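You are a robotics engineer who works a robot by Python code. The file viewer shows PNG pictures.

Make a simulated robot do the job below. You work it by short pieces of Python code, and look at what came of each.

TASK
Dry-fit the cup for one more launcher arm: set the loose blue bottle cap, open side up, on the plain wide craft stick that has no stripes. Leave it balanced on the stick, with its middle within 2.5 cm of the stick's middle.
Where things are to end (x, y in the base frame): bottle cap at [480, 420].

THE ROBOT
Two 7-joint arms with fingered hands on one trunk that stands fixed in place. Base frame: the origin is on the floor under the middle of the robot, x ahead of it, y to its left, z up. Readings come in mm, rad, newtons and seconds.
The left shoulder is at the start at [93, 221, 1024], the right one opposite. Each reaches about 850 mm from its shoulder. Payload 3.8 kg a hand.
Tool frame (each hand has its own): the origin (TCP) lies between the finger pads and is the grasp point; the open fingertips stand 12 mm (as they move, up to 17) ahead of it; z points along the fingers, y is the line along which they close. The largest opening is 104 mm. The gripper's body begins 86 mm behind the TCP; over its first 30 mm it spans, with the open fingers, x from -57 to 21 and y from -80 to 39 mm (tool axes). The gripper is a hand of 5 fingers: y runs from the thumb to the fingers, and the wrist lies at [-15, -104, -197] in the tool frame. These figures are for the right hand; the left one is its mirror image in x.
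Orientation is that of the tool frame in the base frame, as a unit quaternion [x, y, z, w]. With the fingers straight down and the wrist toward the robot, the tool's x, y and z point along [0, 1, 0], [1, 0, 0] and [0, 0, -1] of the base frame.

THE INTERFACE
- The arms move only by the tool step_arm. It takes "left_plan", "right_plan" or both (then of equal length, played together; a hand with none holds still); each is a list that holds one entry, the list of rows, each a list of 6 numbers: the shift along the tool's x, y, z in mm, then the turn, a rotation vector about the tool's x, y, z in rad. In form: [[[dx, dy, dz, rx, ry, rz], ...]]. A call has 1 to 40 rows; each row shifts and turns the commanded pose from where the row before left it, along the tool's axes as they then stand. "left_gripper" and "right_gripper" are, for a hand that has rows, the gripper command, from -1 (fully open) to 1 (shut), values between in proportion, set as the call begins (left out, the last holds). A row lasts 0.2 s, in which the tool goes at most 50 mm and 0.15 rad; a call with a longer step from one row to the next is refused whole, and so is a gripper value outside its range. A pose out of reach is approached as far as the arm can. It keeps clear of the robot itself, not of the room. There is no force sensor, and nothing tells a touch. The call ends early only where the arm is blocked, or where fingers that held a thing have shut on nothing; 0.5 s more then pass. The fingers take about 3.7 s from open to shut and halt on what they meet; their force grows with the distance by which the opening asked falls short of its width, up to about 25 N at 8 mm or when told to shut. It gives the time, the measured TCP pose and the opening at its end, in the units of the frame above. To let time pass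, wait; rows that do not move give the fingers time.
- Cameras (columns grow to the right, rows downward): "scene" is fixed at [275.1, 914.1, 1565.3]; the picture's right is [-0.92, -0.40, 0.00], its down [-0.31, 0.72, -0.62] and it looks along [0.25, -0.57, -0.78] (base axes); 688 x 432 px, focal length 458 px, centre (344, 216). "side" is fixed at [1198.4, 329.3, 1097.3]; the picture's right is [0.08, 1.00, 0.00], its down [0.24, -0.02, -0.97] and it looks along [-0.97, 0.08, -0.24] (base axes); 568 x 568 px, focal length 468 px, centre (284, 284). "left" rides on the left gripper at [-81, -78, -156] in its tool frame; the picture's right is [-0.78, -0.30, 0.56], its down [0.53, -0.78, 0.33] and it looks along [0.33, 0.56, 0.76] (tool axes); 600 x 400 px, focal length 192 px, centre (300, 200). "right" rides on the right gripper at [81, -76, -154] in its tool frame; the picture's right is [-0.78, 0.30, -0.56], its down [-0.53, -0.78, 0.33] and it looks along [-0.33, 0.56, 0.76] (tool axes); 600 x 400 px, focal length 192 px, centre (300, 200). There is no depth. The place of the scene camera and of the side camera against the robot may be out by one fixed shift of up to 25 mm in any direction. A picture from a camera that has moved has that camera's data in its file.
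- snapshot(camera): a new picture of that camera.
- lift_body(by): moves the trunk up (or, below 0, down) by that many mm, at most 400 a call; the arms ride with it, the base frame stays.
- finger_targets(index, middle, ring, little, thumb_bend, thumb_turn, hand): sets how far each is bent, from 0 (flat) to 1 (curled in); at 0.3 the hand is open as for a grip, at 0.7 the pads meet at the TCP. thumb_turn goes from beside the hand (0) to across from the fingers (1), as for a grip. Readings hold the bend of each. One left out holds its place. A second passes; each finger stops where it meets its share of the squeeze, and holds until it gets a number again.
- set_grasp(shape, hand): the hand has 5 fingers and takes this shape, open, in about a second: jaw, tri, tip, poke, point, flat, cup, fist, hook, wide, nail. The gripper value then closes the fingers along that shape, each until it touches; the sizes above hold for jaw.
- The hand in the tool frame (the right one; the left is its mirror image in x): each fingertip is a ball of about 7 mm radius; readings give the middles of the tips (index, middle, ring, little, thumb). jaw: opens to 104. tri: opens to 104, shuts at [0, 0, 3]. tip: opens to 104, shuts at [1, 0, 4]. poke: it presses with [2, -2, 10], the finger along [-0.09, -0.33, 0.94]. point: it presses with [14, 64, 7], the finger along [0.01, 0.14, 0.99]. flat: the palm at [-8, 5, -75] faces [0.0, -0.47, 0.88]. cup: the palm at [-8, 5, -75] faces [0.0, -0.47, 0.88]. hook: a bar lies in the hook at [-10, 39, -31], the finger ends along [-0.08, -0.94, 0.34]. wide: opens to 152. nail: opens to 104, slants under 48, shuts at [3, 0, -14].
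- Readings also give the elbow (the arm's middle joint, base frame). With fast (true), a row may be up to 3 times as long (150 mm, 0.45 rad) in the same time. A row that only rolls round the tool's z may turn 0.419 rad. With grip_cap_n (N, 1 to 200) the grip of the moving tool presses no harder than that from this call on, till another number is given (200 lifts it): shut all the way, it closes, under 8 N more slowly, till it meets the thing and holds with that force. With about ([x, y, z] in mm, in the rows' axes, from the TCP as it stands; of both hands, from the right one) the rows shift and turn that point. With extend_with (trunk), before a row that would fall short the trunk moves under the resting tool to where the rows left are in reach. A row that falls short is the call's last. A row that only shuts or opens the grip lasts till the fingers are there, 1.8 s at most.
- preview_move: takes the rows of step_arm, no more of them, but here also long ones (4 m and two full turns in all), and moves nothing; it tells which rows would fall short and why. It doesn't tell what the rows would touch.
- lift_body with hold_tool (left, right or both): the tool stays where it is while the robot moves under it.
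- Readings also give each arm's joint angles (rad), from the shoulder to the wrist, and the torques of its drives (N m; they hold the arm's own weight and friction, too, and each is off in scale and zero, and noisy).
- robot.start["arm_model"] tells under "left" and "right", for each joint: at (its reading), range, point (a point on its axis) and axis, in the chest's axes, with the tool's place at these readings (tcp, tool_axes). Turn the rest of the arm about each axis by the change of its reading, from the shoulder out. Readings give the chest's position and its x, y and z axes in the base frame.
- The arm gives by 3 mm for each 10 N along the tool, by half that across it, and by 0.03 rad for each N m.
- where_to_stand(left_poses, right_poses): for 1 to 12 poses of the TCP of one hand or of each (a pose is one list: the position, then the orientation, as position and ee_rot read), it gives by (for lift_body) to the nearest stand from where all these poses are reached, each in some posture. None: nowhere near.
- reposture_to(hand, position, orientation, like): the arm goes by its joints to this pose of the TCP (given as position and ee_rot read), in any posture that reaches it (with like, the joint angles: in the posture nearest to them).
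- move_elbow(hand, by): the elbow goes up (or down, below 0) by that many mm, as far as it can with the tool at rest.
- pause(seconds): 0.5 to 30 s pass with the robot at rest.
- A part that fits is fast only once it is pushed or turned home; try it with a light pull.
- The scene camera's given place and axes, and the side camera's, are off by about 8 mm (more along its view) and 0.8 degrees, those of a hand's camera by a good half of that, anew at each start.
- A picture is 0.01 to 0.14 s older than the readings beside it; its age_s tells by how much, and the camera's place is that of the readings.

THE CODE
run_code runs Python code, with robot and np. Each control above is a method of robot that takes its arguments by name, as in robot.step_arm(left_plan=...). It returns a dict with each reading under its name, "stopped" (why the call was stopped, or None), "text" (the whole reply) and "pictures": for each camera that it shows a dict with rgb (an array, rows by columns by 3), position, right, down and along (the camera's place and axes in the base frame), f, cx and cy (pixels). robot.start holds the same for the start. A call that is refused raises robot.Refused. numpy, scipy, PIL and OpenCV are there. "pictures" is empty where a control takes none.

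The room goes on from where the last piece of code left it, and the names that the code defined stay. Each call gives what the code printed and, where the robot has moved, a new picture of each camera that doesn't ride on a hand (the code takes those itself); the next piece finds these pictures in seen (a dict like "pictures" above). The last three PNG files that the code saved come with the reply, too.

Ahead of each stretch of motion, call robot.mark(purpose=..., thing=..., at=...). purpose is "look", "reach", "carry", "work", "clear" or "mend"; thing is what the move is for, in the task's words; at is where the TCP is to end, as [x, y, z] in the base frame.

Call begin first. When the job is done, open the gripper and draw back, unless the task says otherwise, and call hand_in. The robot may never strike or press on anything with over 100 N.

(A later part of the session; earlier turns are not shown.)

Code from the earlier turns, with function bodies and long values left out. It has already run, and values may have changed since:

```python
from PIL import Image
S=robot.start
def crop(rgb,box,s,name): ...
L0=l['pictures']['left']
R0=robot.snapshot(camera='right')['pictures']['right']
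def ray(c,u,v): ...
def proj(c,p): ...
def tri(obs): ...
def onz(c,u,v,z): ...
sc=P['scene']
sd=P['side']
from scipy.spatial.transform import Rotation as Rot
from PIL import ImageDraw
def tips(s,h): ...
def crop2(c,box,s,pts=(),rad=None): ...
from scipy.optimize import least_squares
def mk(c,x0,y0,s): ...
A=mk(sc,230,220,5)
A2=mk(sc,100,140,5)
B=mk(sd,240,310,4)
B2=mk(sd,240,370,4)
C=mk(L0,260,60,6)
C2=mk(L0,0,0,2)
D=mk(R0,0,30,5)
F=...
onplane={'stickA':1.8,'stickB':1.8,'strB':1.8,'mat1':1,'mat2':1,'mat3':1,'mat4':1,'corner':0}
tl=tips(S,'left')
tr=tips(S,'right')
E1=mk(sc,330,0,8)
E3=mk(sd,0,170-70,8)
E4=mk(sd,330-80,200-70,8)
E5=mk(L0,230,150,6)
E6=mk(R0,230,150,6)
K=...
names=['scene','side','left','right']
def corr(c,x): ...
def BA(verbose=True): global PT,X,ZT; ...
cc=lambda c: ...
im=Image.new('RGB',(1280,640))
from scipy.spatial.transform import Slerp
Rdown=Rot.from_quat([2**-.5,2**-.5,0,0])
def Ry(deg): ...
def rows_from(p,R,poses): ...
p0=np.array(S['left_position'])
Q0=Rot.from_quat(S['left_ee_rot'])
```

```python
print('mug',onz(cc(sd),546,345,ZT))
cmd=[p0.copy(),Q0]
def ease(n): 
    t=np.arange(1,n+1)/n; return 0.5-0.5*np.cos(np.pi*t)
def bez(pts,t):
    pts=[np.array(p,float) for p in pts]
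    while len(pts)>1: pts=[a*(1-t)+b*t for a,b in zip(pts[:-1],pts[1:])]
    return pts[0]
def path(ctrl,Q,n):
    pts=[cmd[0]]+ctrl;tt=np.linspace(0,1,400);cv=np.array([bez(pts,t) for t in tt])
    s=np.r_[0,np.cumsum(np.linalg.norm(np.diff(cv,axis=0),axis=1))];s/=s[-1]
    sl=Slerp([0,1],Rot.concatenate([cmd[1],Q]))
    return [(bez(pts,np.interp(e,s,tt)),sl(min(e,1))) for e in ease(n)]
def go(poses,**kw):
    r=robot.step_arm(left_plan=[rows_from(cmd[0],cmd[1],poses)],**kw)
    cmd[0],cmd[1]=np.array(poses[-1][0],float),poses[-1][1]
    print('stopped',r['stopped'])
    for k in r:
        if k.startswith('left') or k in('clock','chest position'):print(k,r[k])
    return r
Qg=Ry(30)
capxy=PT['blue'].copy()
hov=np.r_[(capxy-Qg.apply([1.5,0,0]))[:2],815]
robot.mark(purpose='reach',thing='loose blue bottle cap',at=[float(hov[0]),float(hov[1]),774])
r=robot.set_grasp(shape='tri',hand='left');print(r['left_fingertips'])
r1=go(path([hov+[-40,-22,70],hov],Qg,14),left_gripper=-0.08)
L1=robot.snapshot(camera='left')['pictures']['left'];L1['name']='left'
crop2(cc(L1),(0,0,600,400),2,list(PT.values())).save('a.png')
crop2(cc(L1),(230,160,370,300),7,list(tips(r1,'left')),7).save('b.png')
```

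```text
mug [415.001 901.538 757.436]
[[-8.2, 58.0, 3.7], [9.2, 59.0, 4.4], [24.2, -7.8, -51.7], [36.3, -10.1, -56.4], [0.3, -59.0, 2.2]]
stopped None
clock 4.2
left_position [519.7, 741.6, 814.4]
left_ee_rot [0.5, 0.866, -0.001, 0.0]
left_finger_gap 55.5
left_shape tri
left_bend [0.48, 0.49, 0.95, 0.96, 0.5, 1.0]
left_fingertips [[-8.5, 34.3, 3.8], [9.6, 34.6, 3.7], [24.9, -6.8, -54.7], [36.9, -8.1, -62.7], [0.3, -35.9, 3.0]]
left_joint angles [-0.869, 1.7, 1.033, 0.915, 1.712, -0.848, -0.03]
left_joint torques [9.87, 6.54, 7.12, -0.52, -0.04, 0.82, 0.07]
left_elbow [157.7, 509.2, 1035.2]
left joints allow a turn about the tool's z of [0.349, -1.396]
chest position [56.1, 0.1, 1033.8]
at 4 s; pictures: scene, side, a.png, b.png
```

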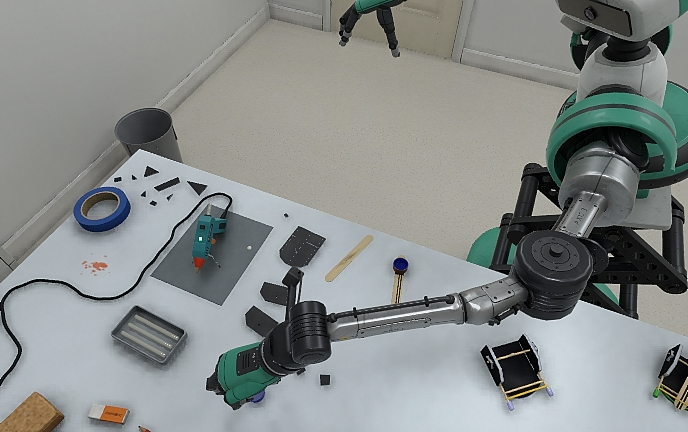

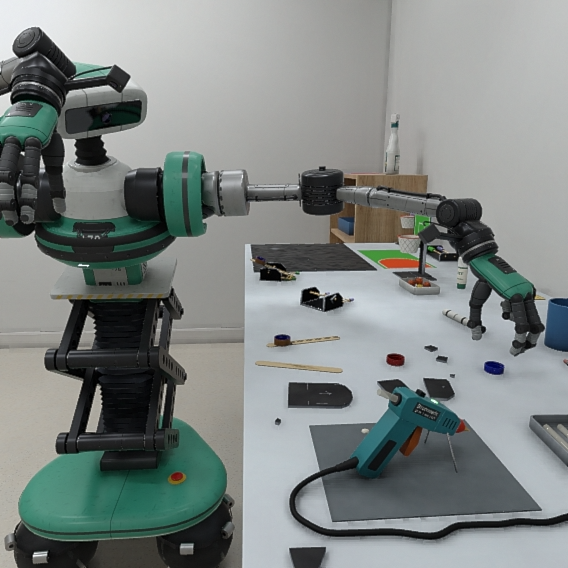

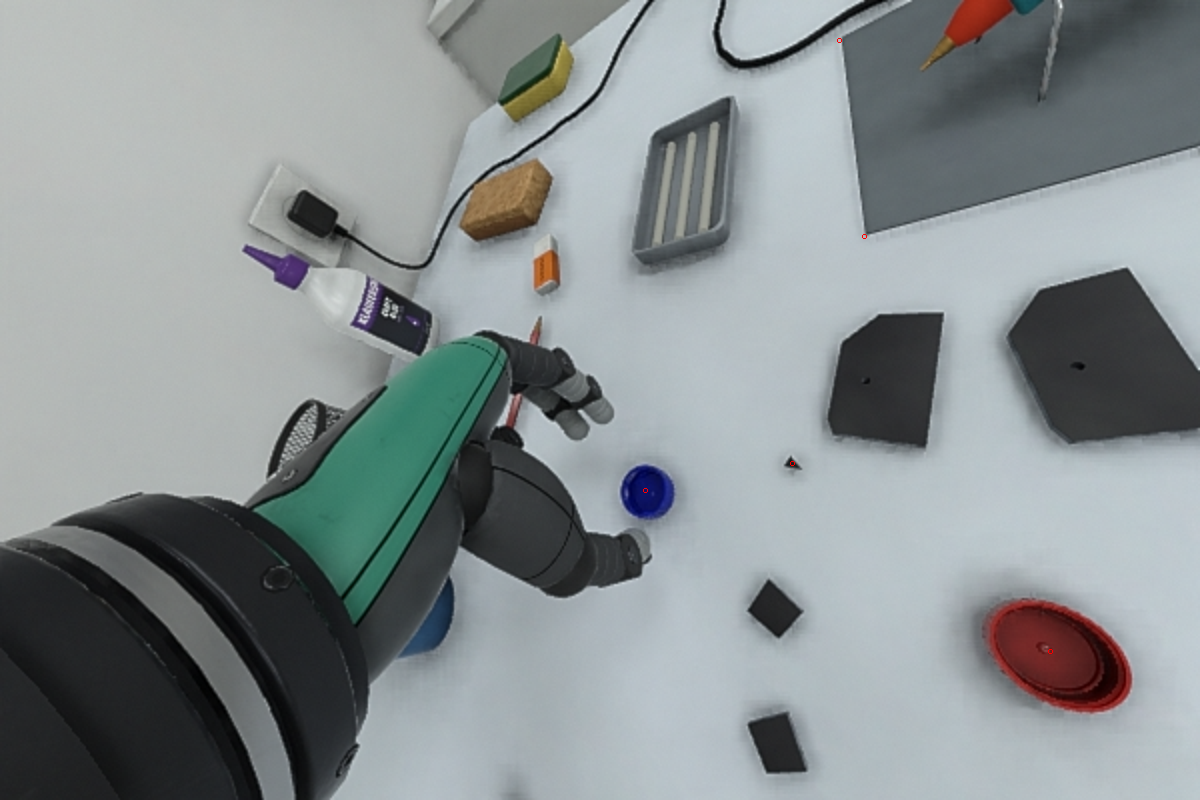

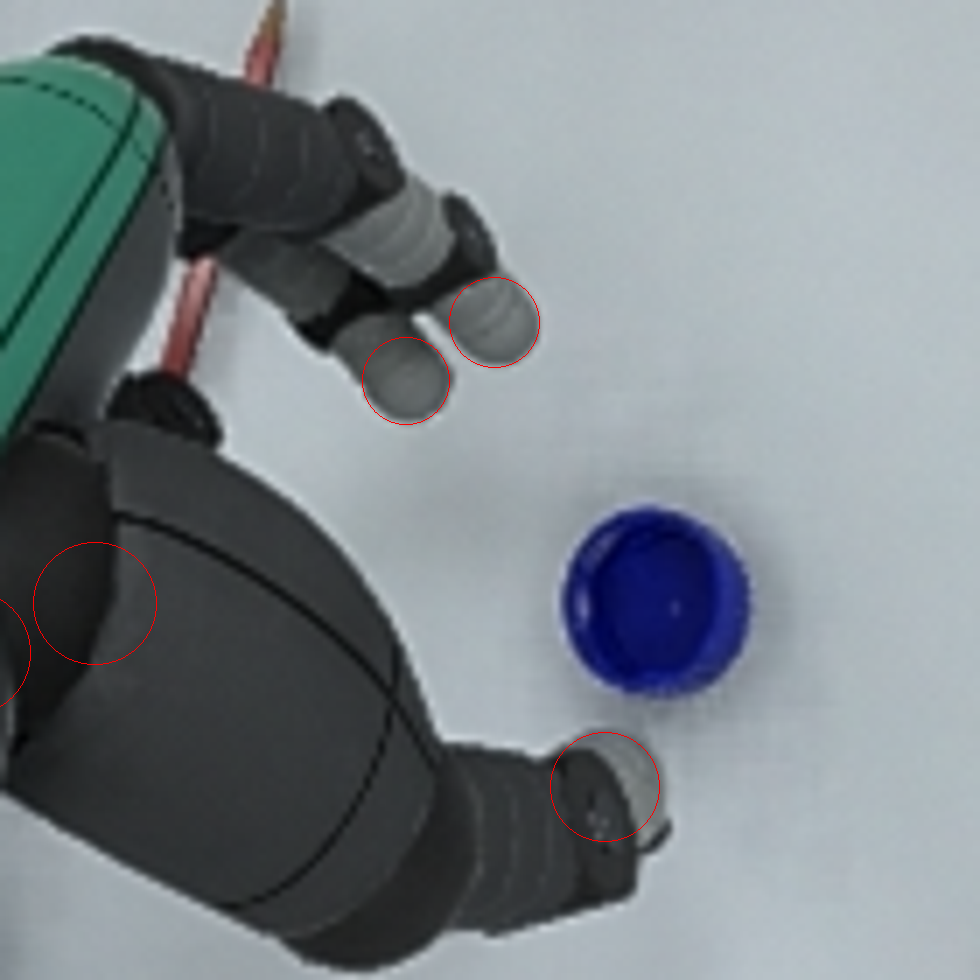

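```python
G=mk(L1,0,0,2);G2=mk(L1,230,160,7)
F['mat2'].append(G(866,235));F['mat3'].append(G(842,39));F['bit2'].append(G(792,464));F['blue'].append(G2(646,598));F['red'].append(G(1060,656,1))
F['sq1']=[A(346,742),B(764,150),G(775,608)];F['sq2']=[A(476,799),B(808,192),G(777,743)]
F['h1']=[A(144,523),B(814,306),G(866,381)];F['h2']=[A(234,383),C(226,410),G(1078,366)]
t1=tips(r1,'left')
K+=[(t1[0],G2(495,319,.8)),(t1[1],G2(407,377,.8)),(t1[4],G2(609,785,1))]
BA(False)
def circ(p,r,z,n=36): a=np.linspace(0,2*np.pi,n,endpoint=False);return [np.array([p[0]+r*np.cos(t),p[1]+r*np.sin(t),z]) for t in a]
b=PT['blue'];pts=circ(b,15.5,ZT)+circ(b,15.5,ZT+12)
sd1=dict(seen['side'],name='side')
im=Image.new('RGB',(1280,1280))
im.paste(crop2(cc(sc),(240,377,272,409),20,pts),(0,0));im.paste(crop2(cc(sd),(478,352,510,384),20,pts),(640,0));im.paste(crop2(cc(L1),(304,226,344,266),16,pts),(0,640));im.paste(crop2(cc(sd1),(465,305,545,385),8,t1[[0,1,4]],7),(640,640));im.save('a.png')
```

```text
table 757.9425840930903 0.8416416751301226
blue [517.918 743.152 768.93 ] [0.608 0.743 1.145]
stick mid [479.37  420.693 759.576] 150.09798574811776
scene [-8.058 -2.597 -4.816 -0.001  0.004 -0.003  0.001]
side [11.882  9.634 -9.848 -0.004 -0.006 -0.001  0.004]
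left [-3.245  0.092  0.176  0.008  0.009  0.002 -0.003]
right [  0.42   -1.442 -11.269   0.008  -0.001  -0.004  -0.004]
at 4 s; pictures: a.png
```

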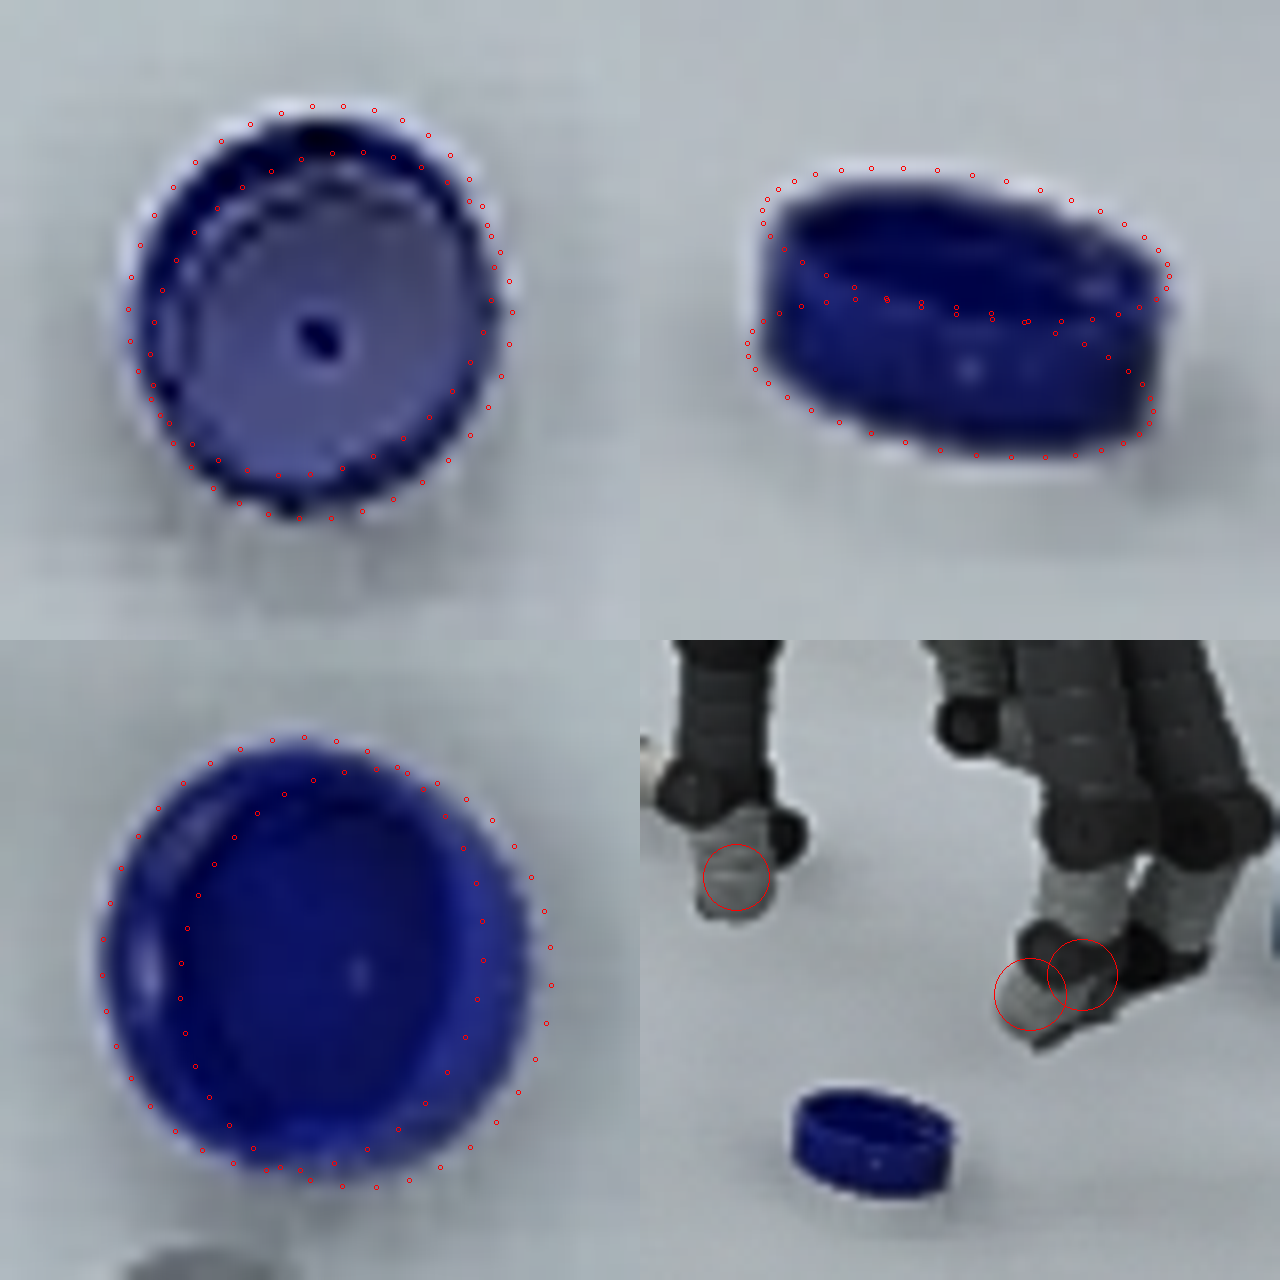

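```python
gp=np.r_[(PT['blue']-Qg.apply([0.4,-0.3,0]))[:2],771.3]
robot.mark(purpose='reach',thing='loose blue bottle cap',at=gp.round(1).tolist())
r2=go(path([gp],Qg,6))
def look(r,boxs,extra=()):
    L=dict(robot.snapshot(camera='left')['pictures']['left'],name='left');s=dict(robot.snapshot(camera='side')['pictures']['side'],name='side')
    t=tips(r,'left')[[0,1,4]]
    im=Image.new('RGB',(1440,720));im.paste(crop2(cc(L),(245,180,365,300),6,list(t)+list(extra)),(0,0));im.paste(crop2(cc(s),boxs,9,list(t)+list(extra)),(720,0));im.save('a.png');return L,s
L2,sd2=look(r2,(458,320,538,400))
```

```text
stopped None
clock 5.7
left_position [519.5, 743.1, 772.2]
left_ee_rot [0.501, 0.865, 0.002, 0.0]
left_finger_gap 55.5
left_shape tri
left_bend [0.48, 0.49, 0.95, 0.96, 0.5, 1.0]
left_fingertips [[-8.5, 34.3, 3.8], [9.6, 34.6, 3.7], [24.9, -6.8, -54.7], [36.9, -8.1, -62.7], [0.3, -35.9, 3.0]]
left_joint angles [-0.932, 1.735, 0.906, 0.885, 1.866, -0.71, -0.068]
left_joint torques [8.87, 5.53, 6.02, -1.55, 0.0, 0.77, 0.01]
left_elbow [165.5, 506.2, 1031.8]
left joints allow a turn about the tool's z of [0.349, -1.396]
chest position [54.3, -0.0, 1036.9]
at 6 s; pictures: scene, side, a.png
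```

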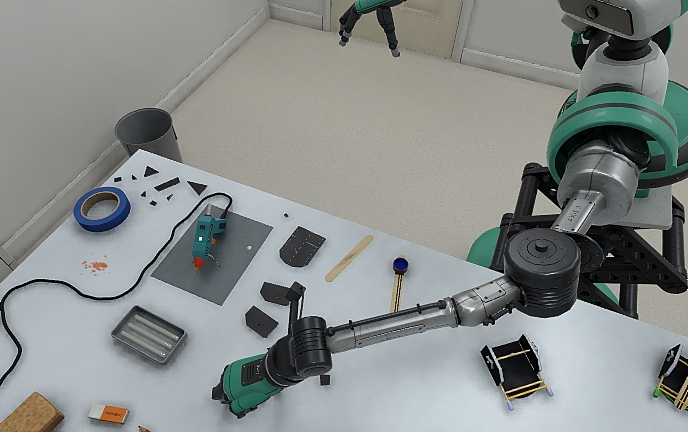

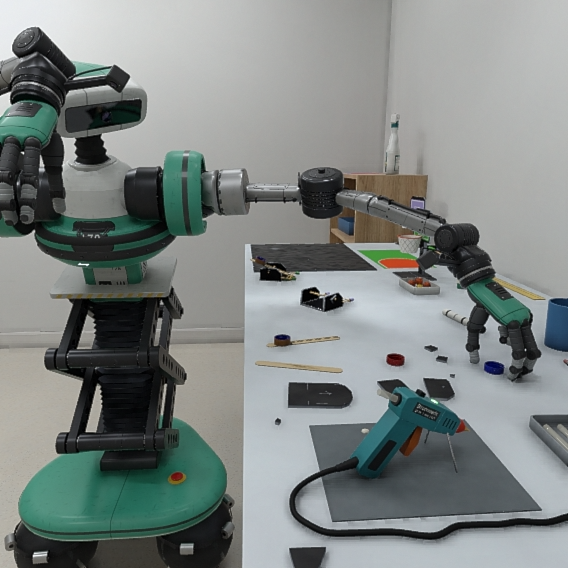

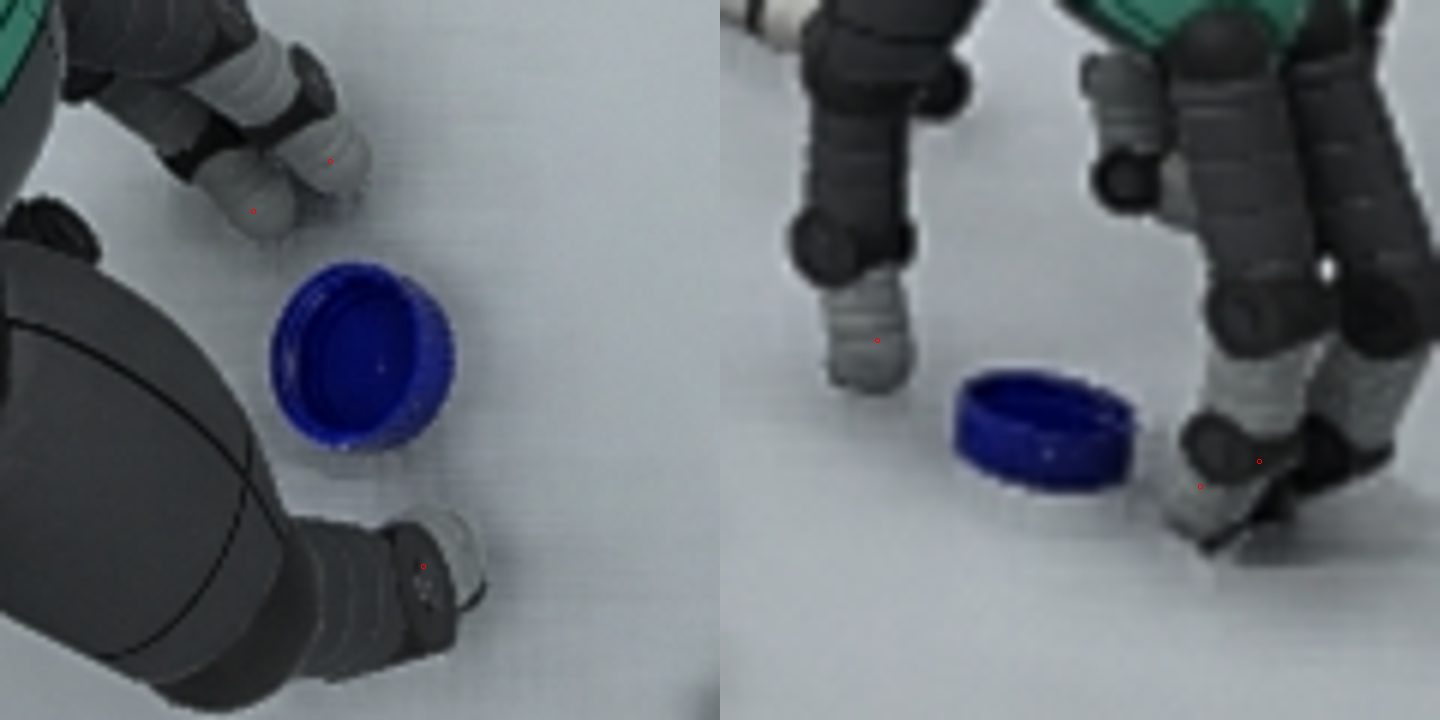

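```python
print(onz(cc(L2),245+349/6,180+354/6,769))
gp2=gp+[-0.8,0,-1.3]
r3=go([(gp2,Qg)]+[(gp2,Qg)]*2,left_gripper=1,grip_cap_n=8)
L3,sd3=look(r3,(458,320,538,400))
```

```text
[519.063 743.348 769.   ]
stopped None
clock 6.7
left_position [518.7, 744.1, 772.5]
left_ee_rot [0.5, 0.866, 0.001, 0.001]
left_finger_gap 32.9
left_shape tri
left_bend [0.57, 0.59, 0.95, 0.96, 0.55, 1.0]
left_fingertips [[-8.9, 22.7, 4.6], [8.9, 21.7, 4.3], [24.9, -6.8, -54.7], [36.9, -8.1, -62.7], [-1.7, -26.5, 3.3]]
left_joint angles [-0.932, 1.733, 0.908, 0.885, 1.868, -0.709, -0.072]
left_joint torques [8.04, 5.03, 5.15, -1.13, -0.08, 0.27, 0.0]
left_elbow [162.9, 506.3, 1031.3]
left joints allow a turn about the tool's z of [0.349, -1.396]
chest position [54.3, -0.2, 1036.8]
at 7 s; pictures: scene, side, a.png
```

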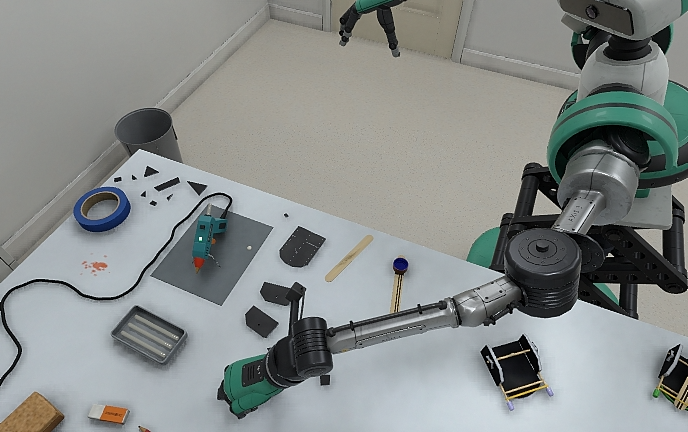

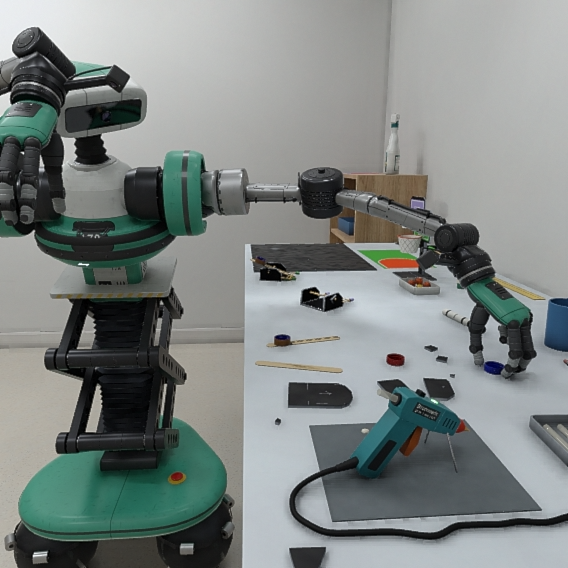

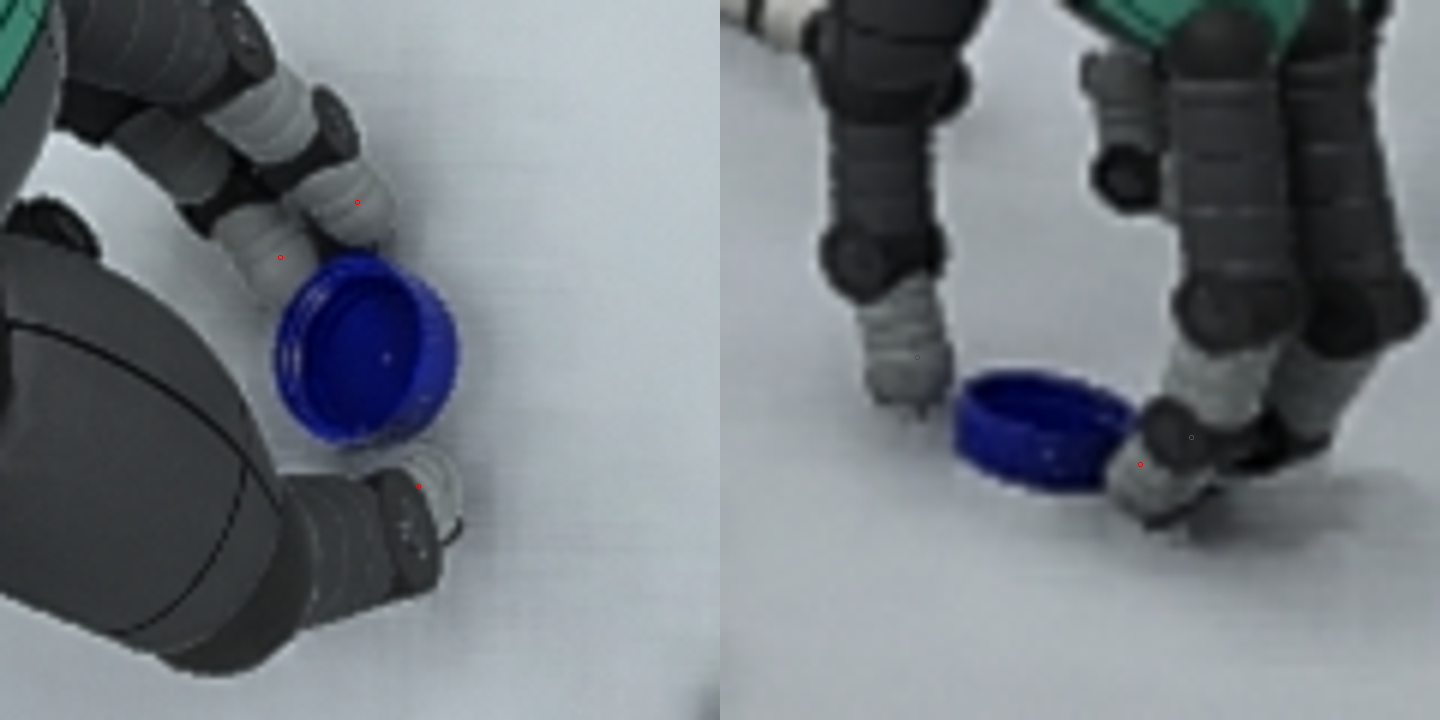

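```python
gp3=gp2+[0,0,1.6]
r4=go([(gp3,Qg)]*2)
L4,sd4=look(r4,(458,320,538,400))
```

```text
stopped None
clock 7.7
left_position [517.3, 744.2, 771.7]
left_ee_rot [0.5, 0.866, 0.0, -0.001]
left_finger_gap 23.0
left_shape tri
left_bend [0.62, 0.63, 0.97, 0.99, 0.59, 1.0]
left_fingertips [[-8.5, 16.9, 4.5], [8.9, 17.2, 3.8], [25.1, -6.7, -59.4], [36.1, -8.0, -65.6], [0.2, -21.7, 3.6]]
left_joint angles [-0.93, 1.733, 0.906, 0.883, 1.866, -0.714, -0.072]
left_joint torques [9.03, 5.71, 6.32, -1.26, 0.01, 0.78, -0.02]
left_elbow [162.9, 506.3, 1031.3]
left joints allow a turn about the tool's z of [0.349, -1.396]
chest position [54.5, 0.1, 1036.8]
at 8 s; pictures: scene, side, a.png
```

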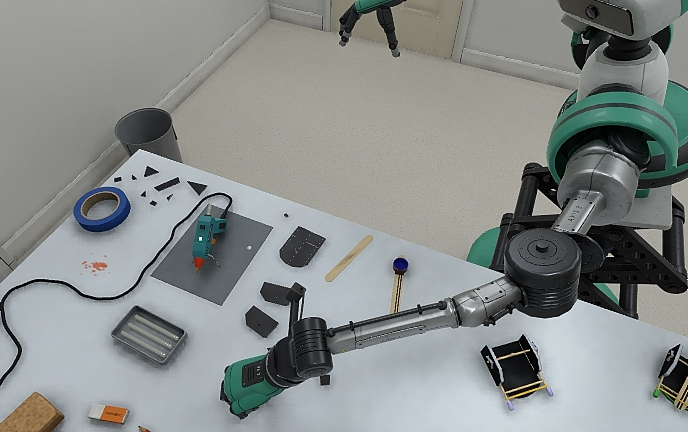

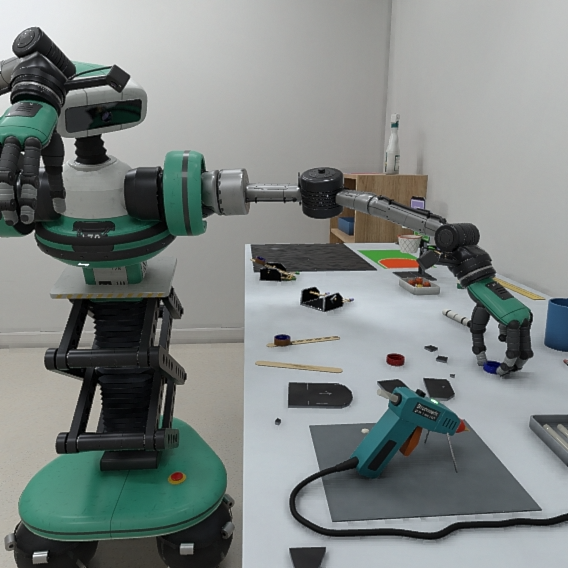

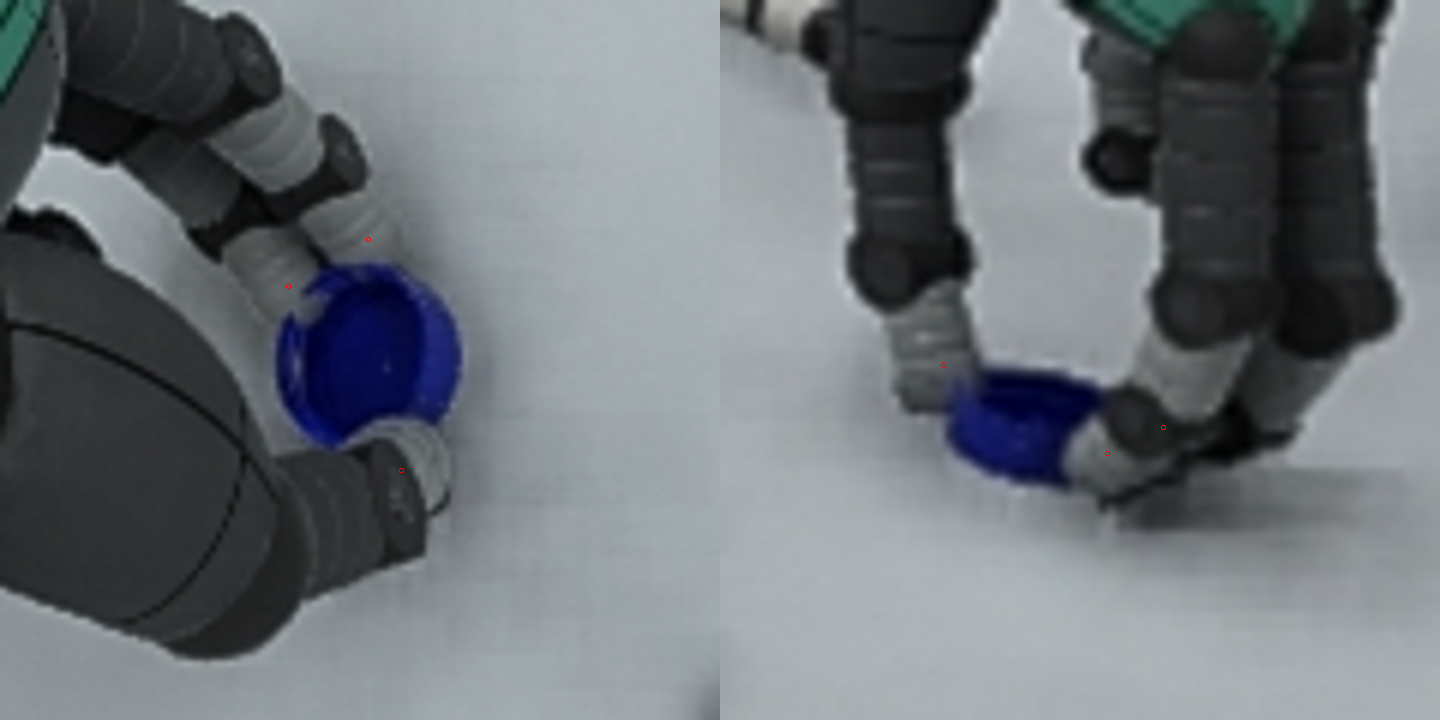

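```python
robot.mark(purpose='carry',thing='loose blue bottle cap',at=[481,420.5,774])
r5=go(path([gp3+[0,0,25],gp3+[-1,-8,40]],Qg,5))
L5,sd5=look(r5,(455,300,535,380))
```

```text
stopped None
clock 9.1
left_position [517.5, 737.4, 814.0]
left_ee_rot [0.5, 0.866, 0.0, 0.0]
left_finger_gap 21.6
left_shape tri
left_bend [0.63, 0.63, 1.0, 1.0, 0.6, 1.0]
left_fingertips [[-9.1, 16.2, 3.5], [8.9, 17.2, 3.8], [24.6, -5.3, -66.1], [37.1, -5.0, -71.2], [0.6, -21.5, 3.1]]
left_joint angles [-0.777, 1.679, 0.932, 0.967, 1.689, -0.836, 0.007]
left_joint torques [8.52, 9.01, 7.02, -0.88, 0.06, 0.7, -0.04]
left_elbow [149.7, 509.0, 1038.1]
left joints allow a turn about the tool's z of [0.524, -1.396]
chest position [54.5, 0.1, 1036.8]
at 9 s; pictures: scene, side, a.png
```

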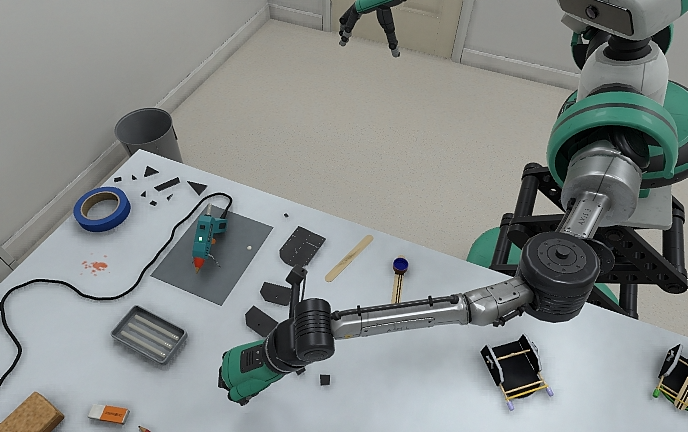

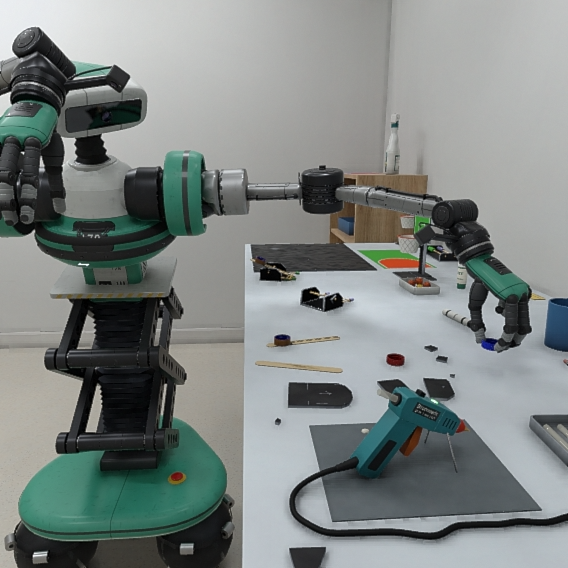

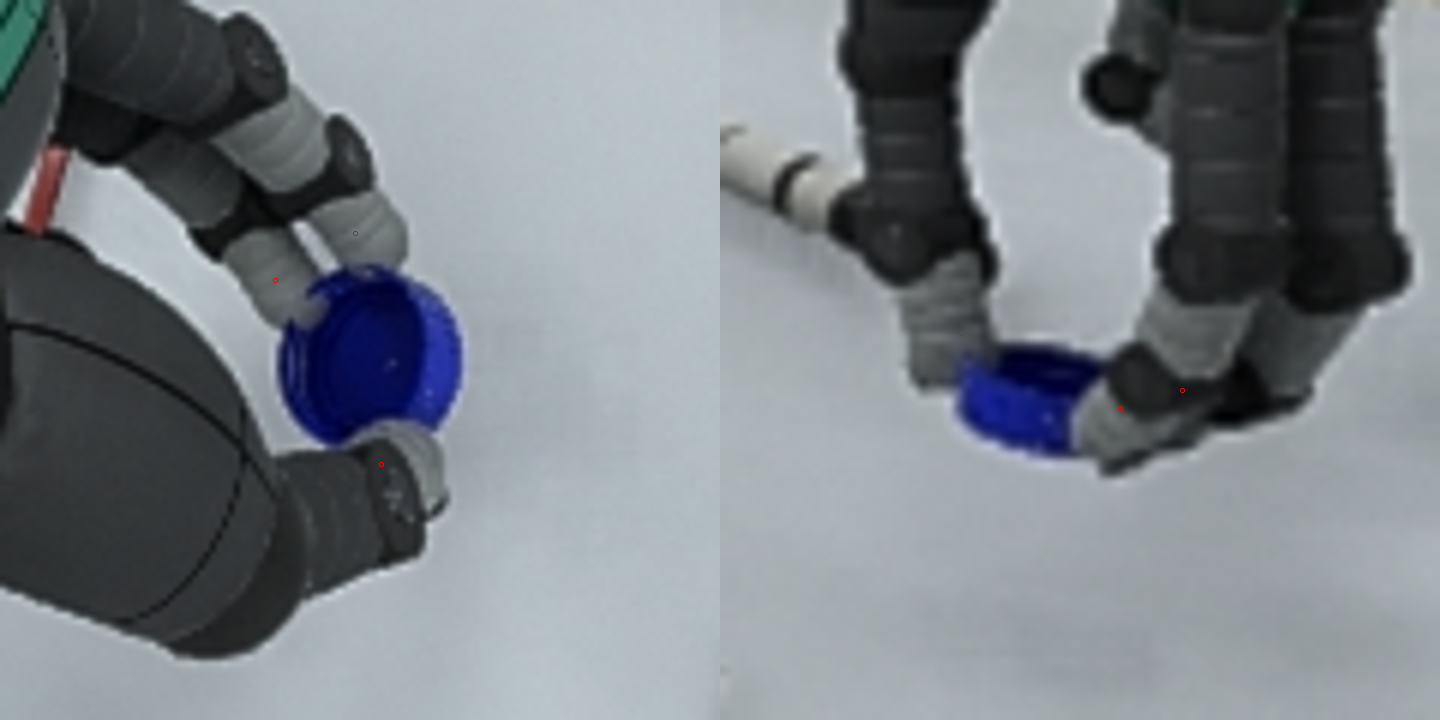

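```python
Qp=Ry(-12)
mid=(PT['stickA']+PT['stickB'])/2
hp=np.r_[(mid-Qp.apply([0,-1.2,0]))[:2],793]
poses=path([cmd[0]+[-8,-70,25],hp+[5,45,50],hp],Qp,14)
pv=robot.preview_move(left_plan=[rows_from(cmd[0],cmd[1],poses)])['text'];print(pv)
if pv.startswith('every row'):
    r6=go(poses)
    L6,sd6=look(r6,(258,315,338,395),[mid,PT['stickA'],PT['stickB']])
    crop2(cc(L6),(0,0,600,400),2,list(PT.values())).save('b.png')
```

```text
every row is in reach
left fingertips at the last pose, as now bent (base frame): [[495.0, 408.0, 790.0], [499.0, 426.0, 790.0], [481.0, 446.0, 860.0], [484.0, 457.0, 865.0], [460.0, 425.0, 791.0]]
stopped None
clock 12.3
left_position [482.0, 420.3, 792.8]
left_ee_rot [0.776, 0.631, 0.002, 0.0]
left_finger_gap 21.9
left_shape tri
left_bend [0.63, 0.64, 1.0, 1.0, 0.59, 1.0]
left_fingertips [[-9.1, 16.2, 3.5], [8.9, 17.2, 3.8], [25.2, -4.2, -65.6], [37.1, -5.0, -71.2], [-1.3, -22.1, 3.4]]
left_joint angles [-0.59, 1.286, 0.89, 2.046, 1.374, -0.991, 0.047]
left_joint torques [6.01, 7.41, 8.45, 1.86, -0.1, 0.74, 0.06]
left_elbow [59.0, 505.4, 971.1]
left joints allow a turn about the tool's z of [2.967, -2.793]
chest position [54.5, 0.2, 1036.8]
at 12 s; pictures: scene, side, a.png, b.png
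```

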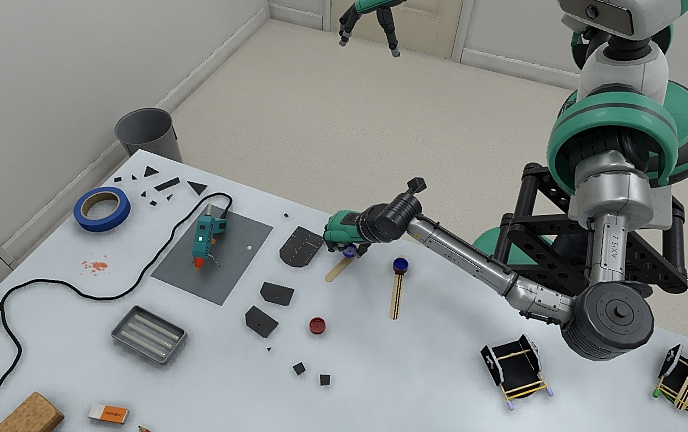

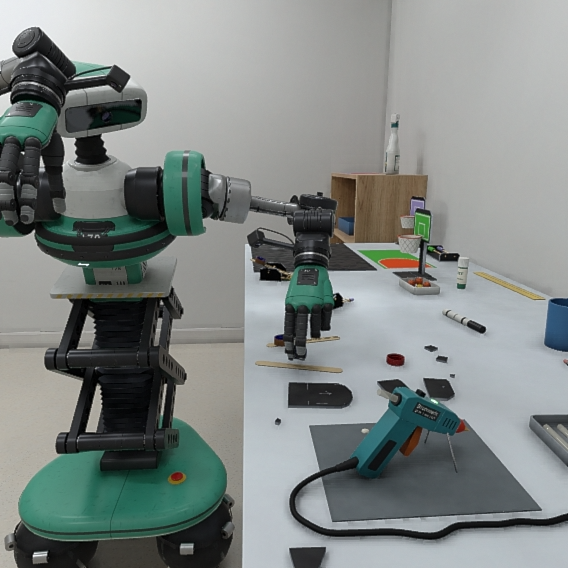

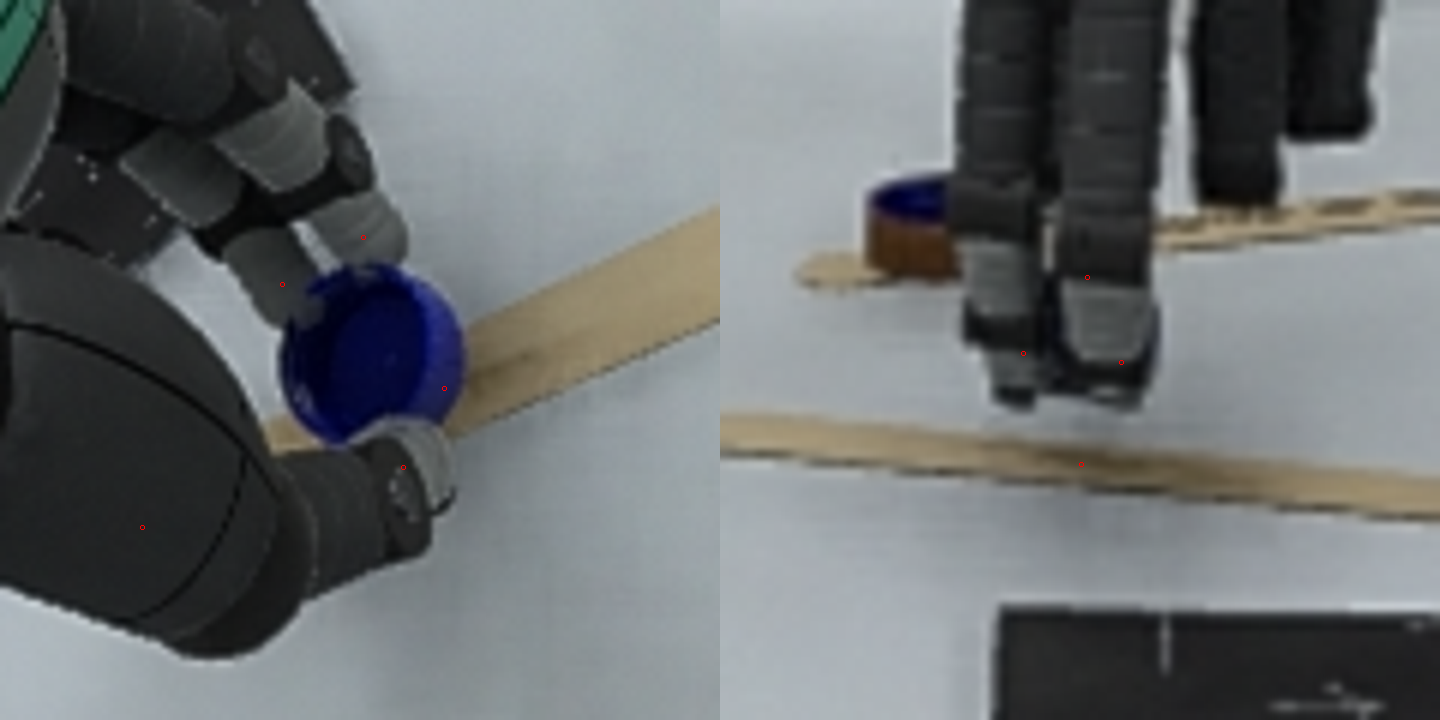

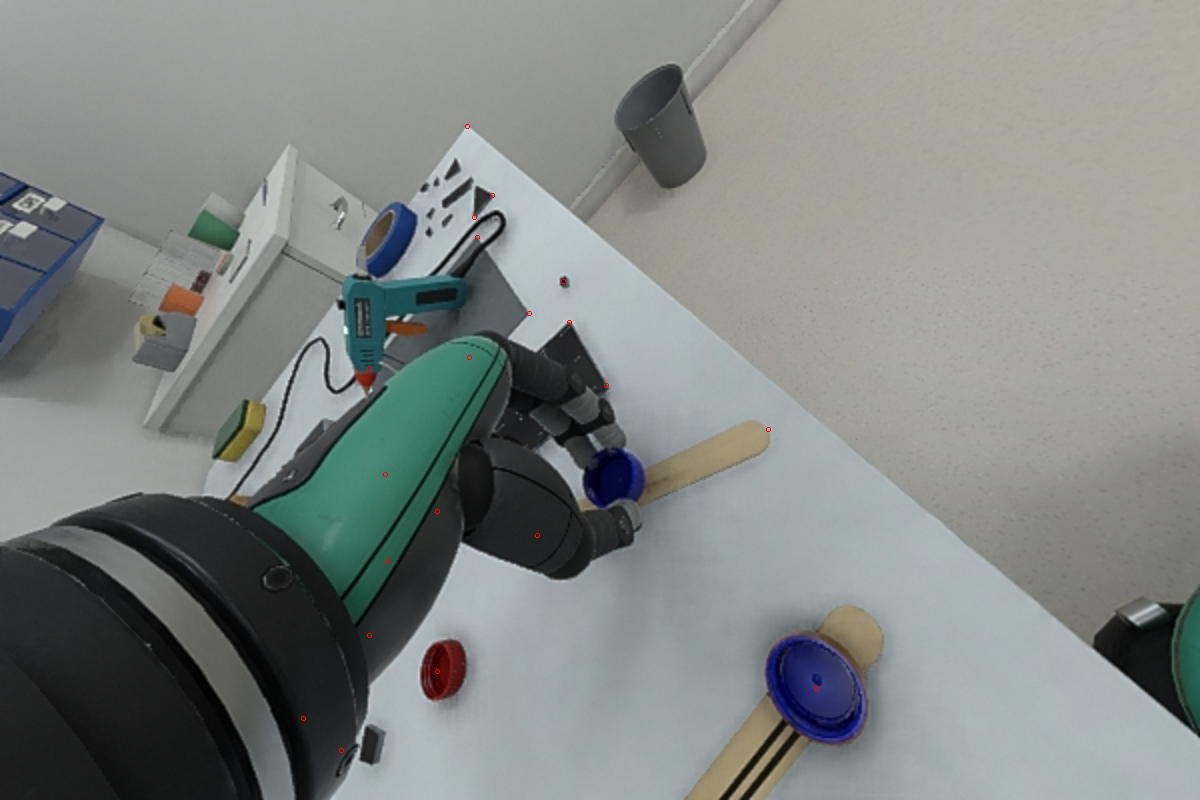

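```python
c6=cc(L6)
H=lambda c,x,y,z:onz(c,245+x/6,180+y/6,z)
print('on table: dot',H(cc(L2),381,368,759.4),'rim',H(cc(L2),346,354,769))
dz=792.8-771.9
cd=H(c6,391,357,759.4+dz);cr=H(c6,354,355,769+dz);print('held',cd,cr)
u=PT['stickB']-PT['stickA'];u[2]=0;u/=np.linalg.norm(u);n=np.array([u[1],-u[0],0])
for x,y in((470,326),(718,204),(457,435),(718,319),(265,424)):
    q=H(c6,x,y,759.7);print('edge',((q-mid)@u).round(1),((q-mid)@n).round(1))
print('cap',[(((q-mid)@u).round(1),((q-mid)@n).round(1)) for q in(cd,cr)])
b=(cd+cr)/2;pts=circ(b,15,758+dz)+circ(b,15,769+dz)
sc6=cc(dict(seen['scene'],name='scene'))
im=Image.new('RGB',(1280,640));im.paste(crop2(c6,(287,220,327,260),16,pts),(0,0));im.paste(crop2(sc6,(330,232,370,272),16,pts),(640,0));im.save('a.png')
```

```text
on table: dot [518.439 742.869 759.4  ] rim [519.044 743.945 769.   ]
held [480.455 418.756 780.3  ] [480.175 420.596 789.9  ]
edge -8.8 8.7
edge -58.7 9.2
edge 0.2 -8.8
edge -50.7 -8.7
edge 39.9 8.8
cap [(np.float64(-1.5), np.float64(1.6)), (np.float64(0.1), np.float64(0.8))]
at 12 s; pictures: a.png
```

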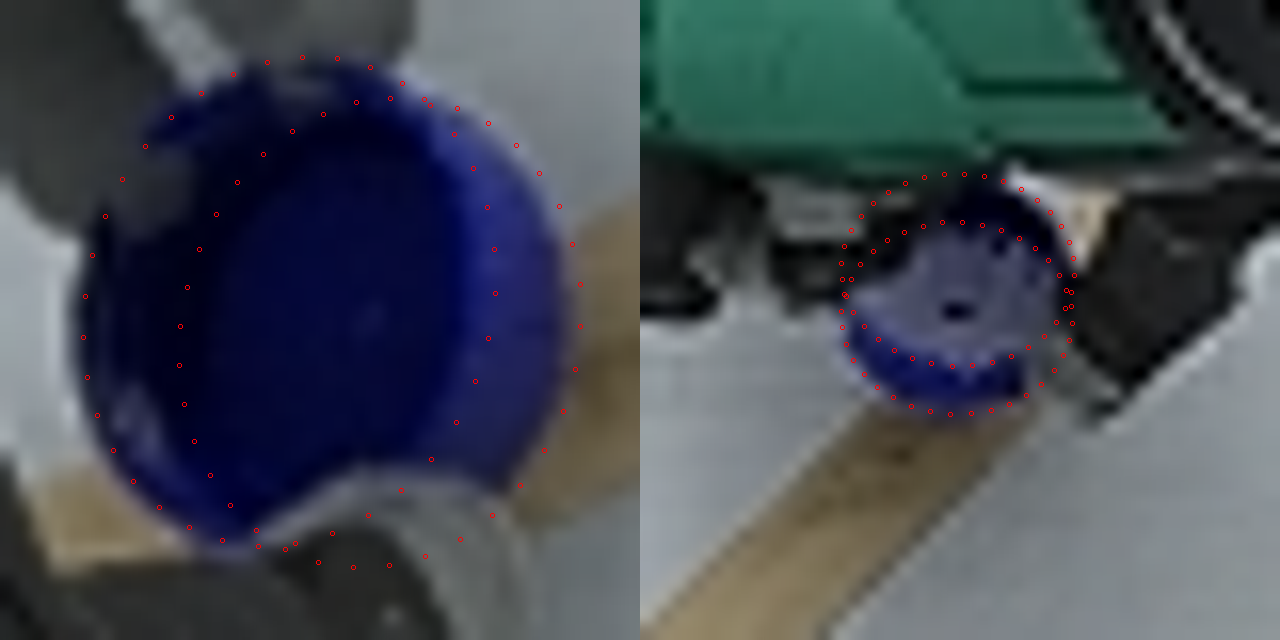

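```python
pp=hp-1.0*n;pp[2]=773.2
robot.mark(purpose='carry',thing='loose blue bottle cap',at=pp.round(1).tolist())
r7=go(path([pp],Qp,5))
L7,sd7=look(r7,(258,315,338,395),circ(mid,15,759.7,18)+circ(mid,15,770.7,18))
crop2(cc(dict(robot.snapshot(camera='scene')['pictures']['scene'],name='scene')),(315,225,385,295),12,[PT['stickA'],PT['stickB']]+circ(mid,15,759.7,18)).save('b.png')
```

```text
stopped None
clock 13.6
left_position [481.7, 419.4, 773.8]
left_ee_rot [0.776, 0.631, 0.001, 0.0]
left_finger_gap 21.9
left_shape tri
left_bend [0.63, 0.64, 1.0, 1.0, 0.59, 1.0]
left_fingertips [[-9.1, 16.2, 3.5], [8.9, 17.2, 3.8], [25.2, -4.2, -65.6], [37.1, -5.0, -71.2], [-1.3, -22.1, 3.4]]
left_joint angles [-0.602, 1.279, 0.848, 2.04, 1.349, -0.942, 0.045]
left_joint torques [5.72, 7.93, 8.24, 1.53, -0.04, 0.76, 0.04]
left_elbow [54.6, 505.5, 969.6]
left joints allow a turn about the tool's z of [2.967, -2.793]
chest position [54.5, 0.2, 1036.8]
at 14 s; pictures: scene, side, a.png, b.png
```

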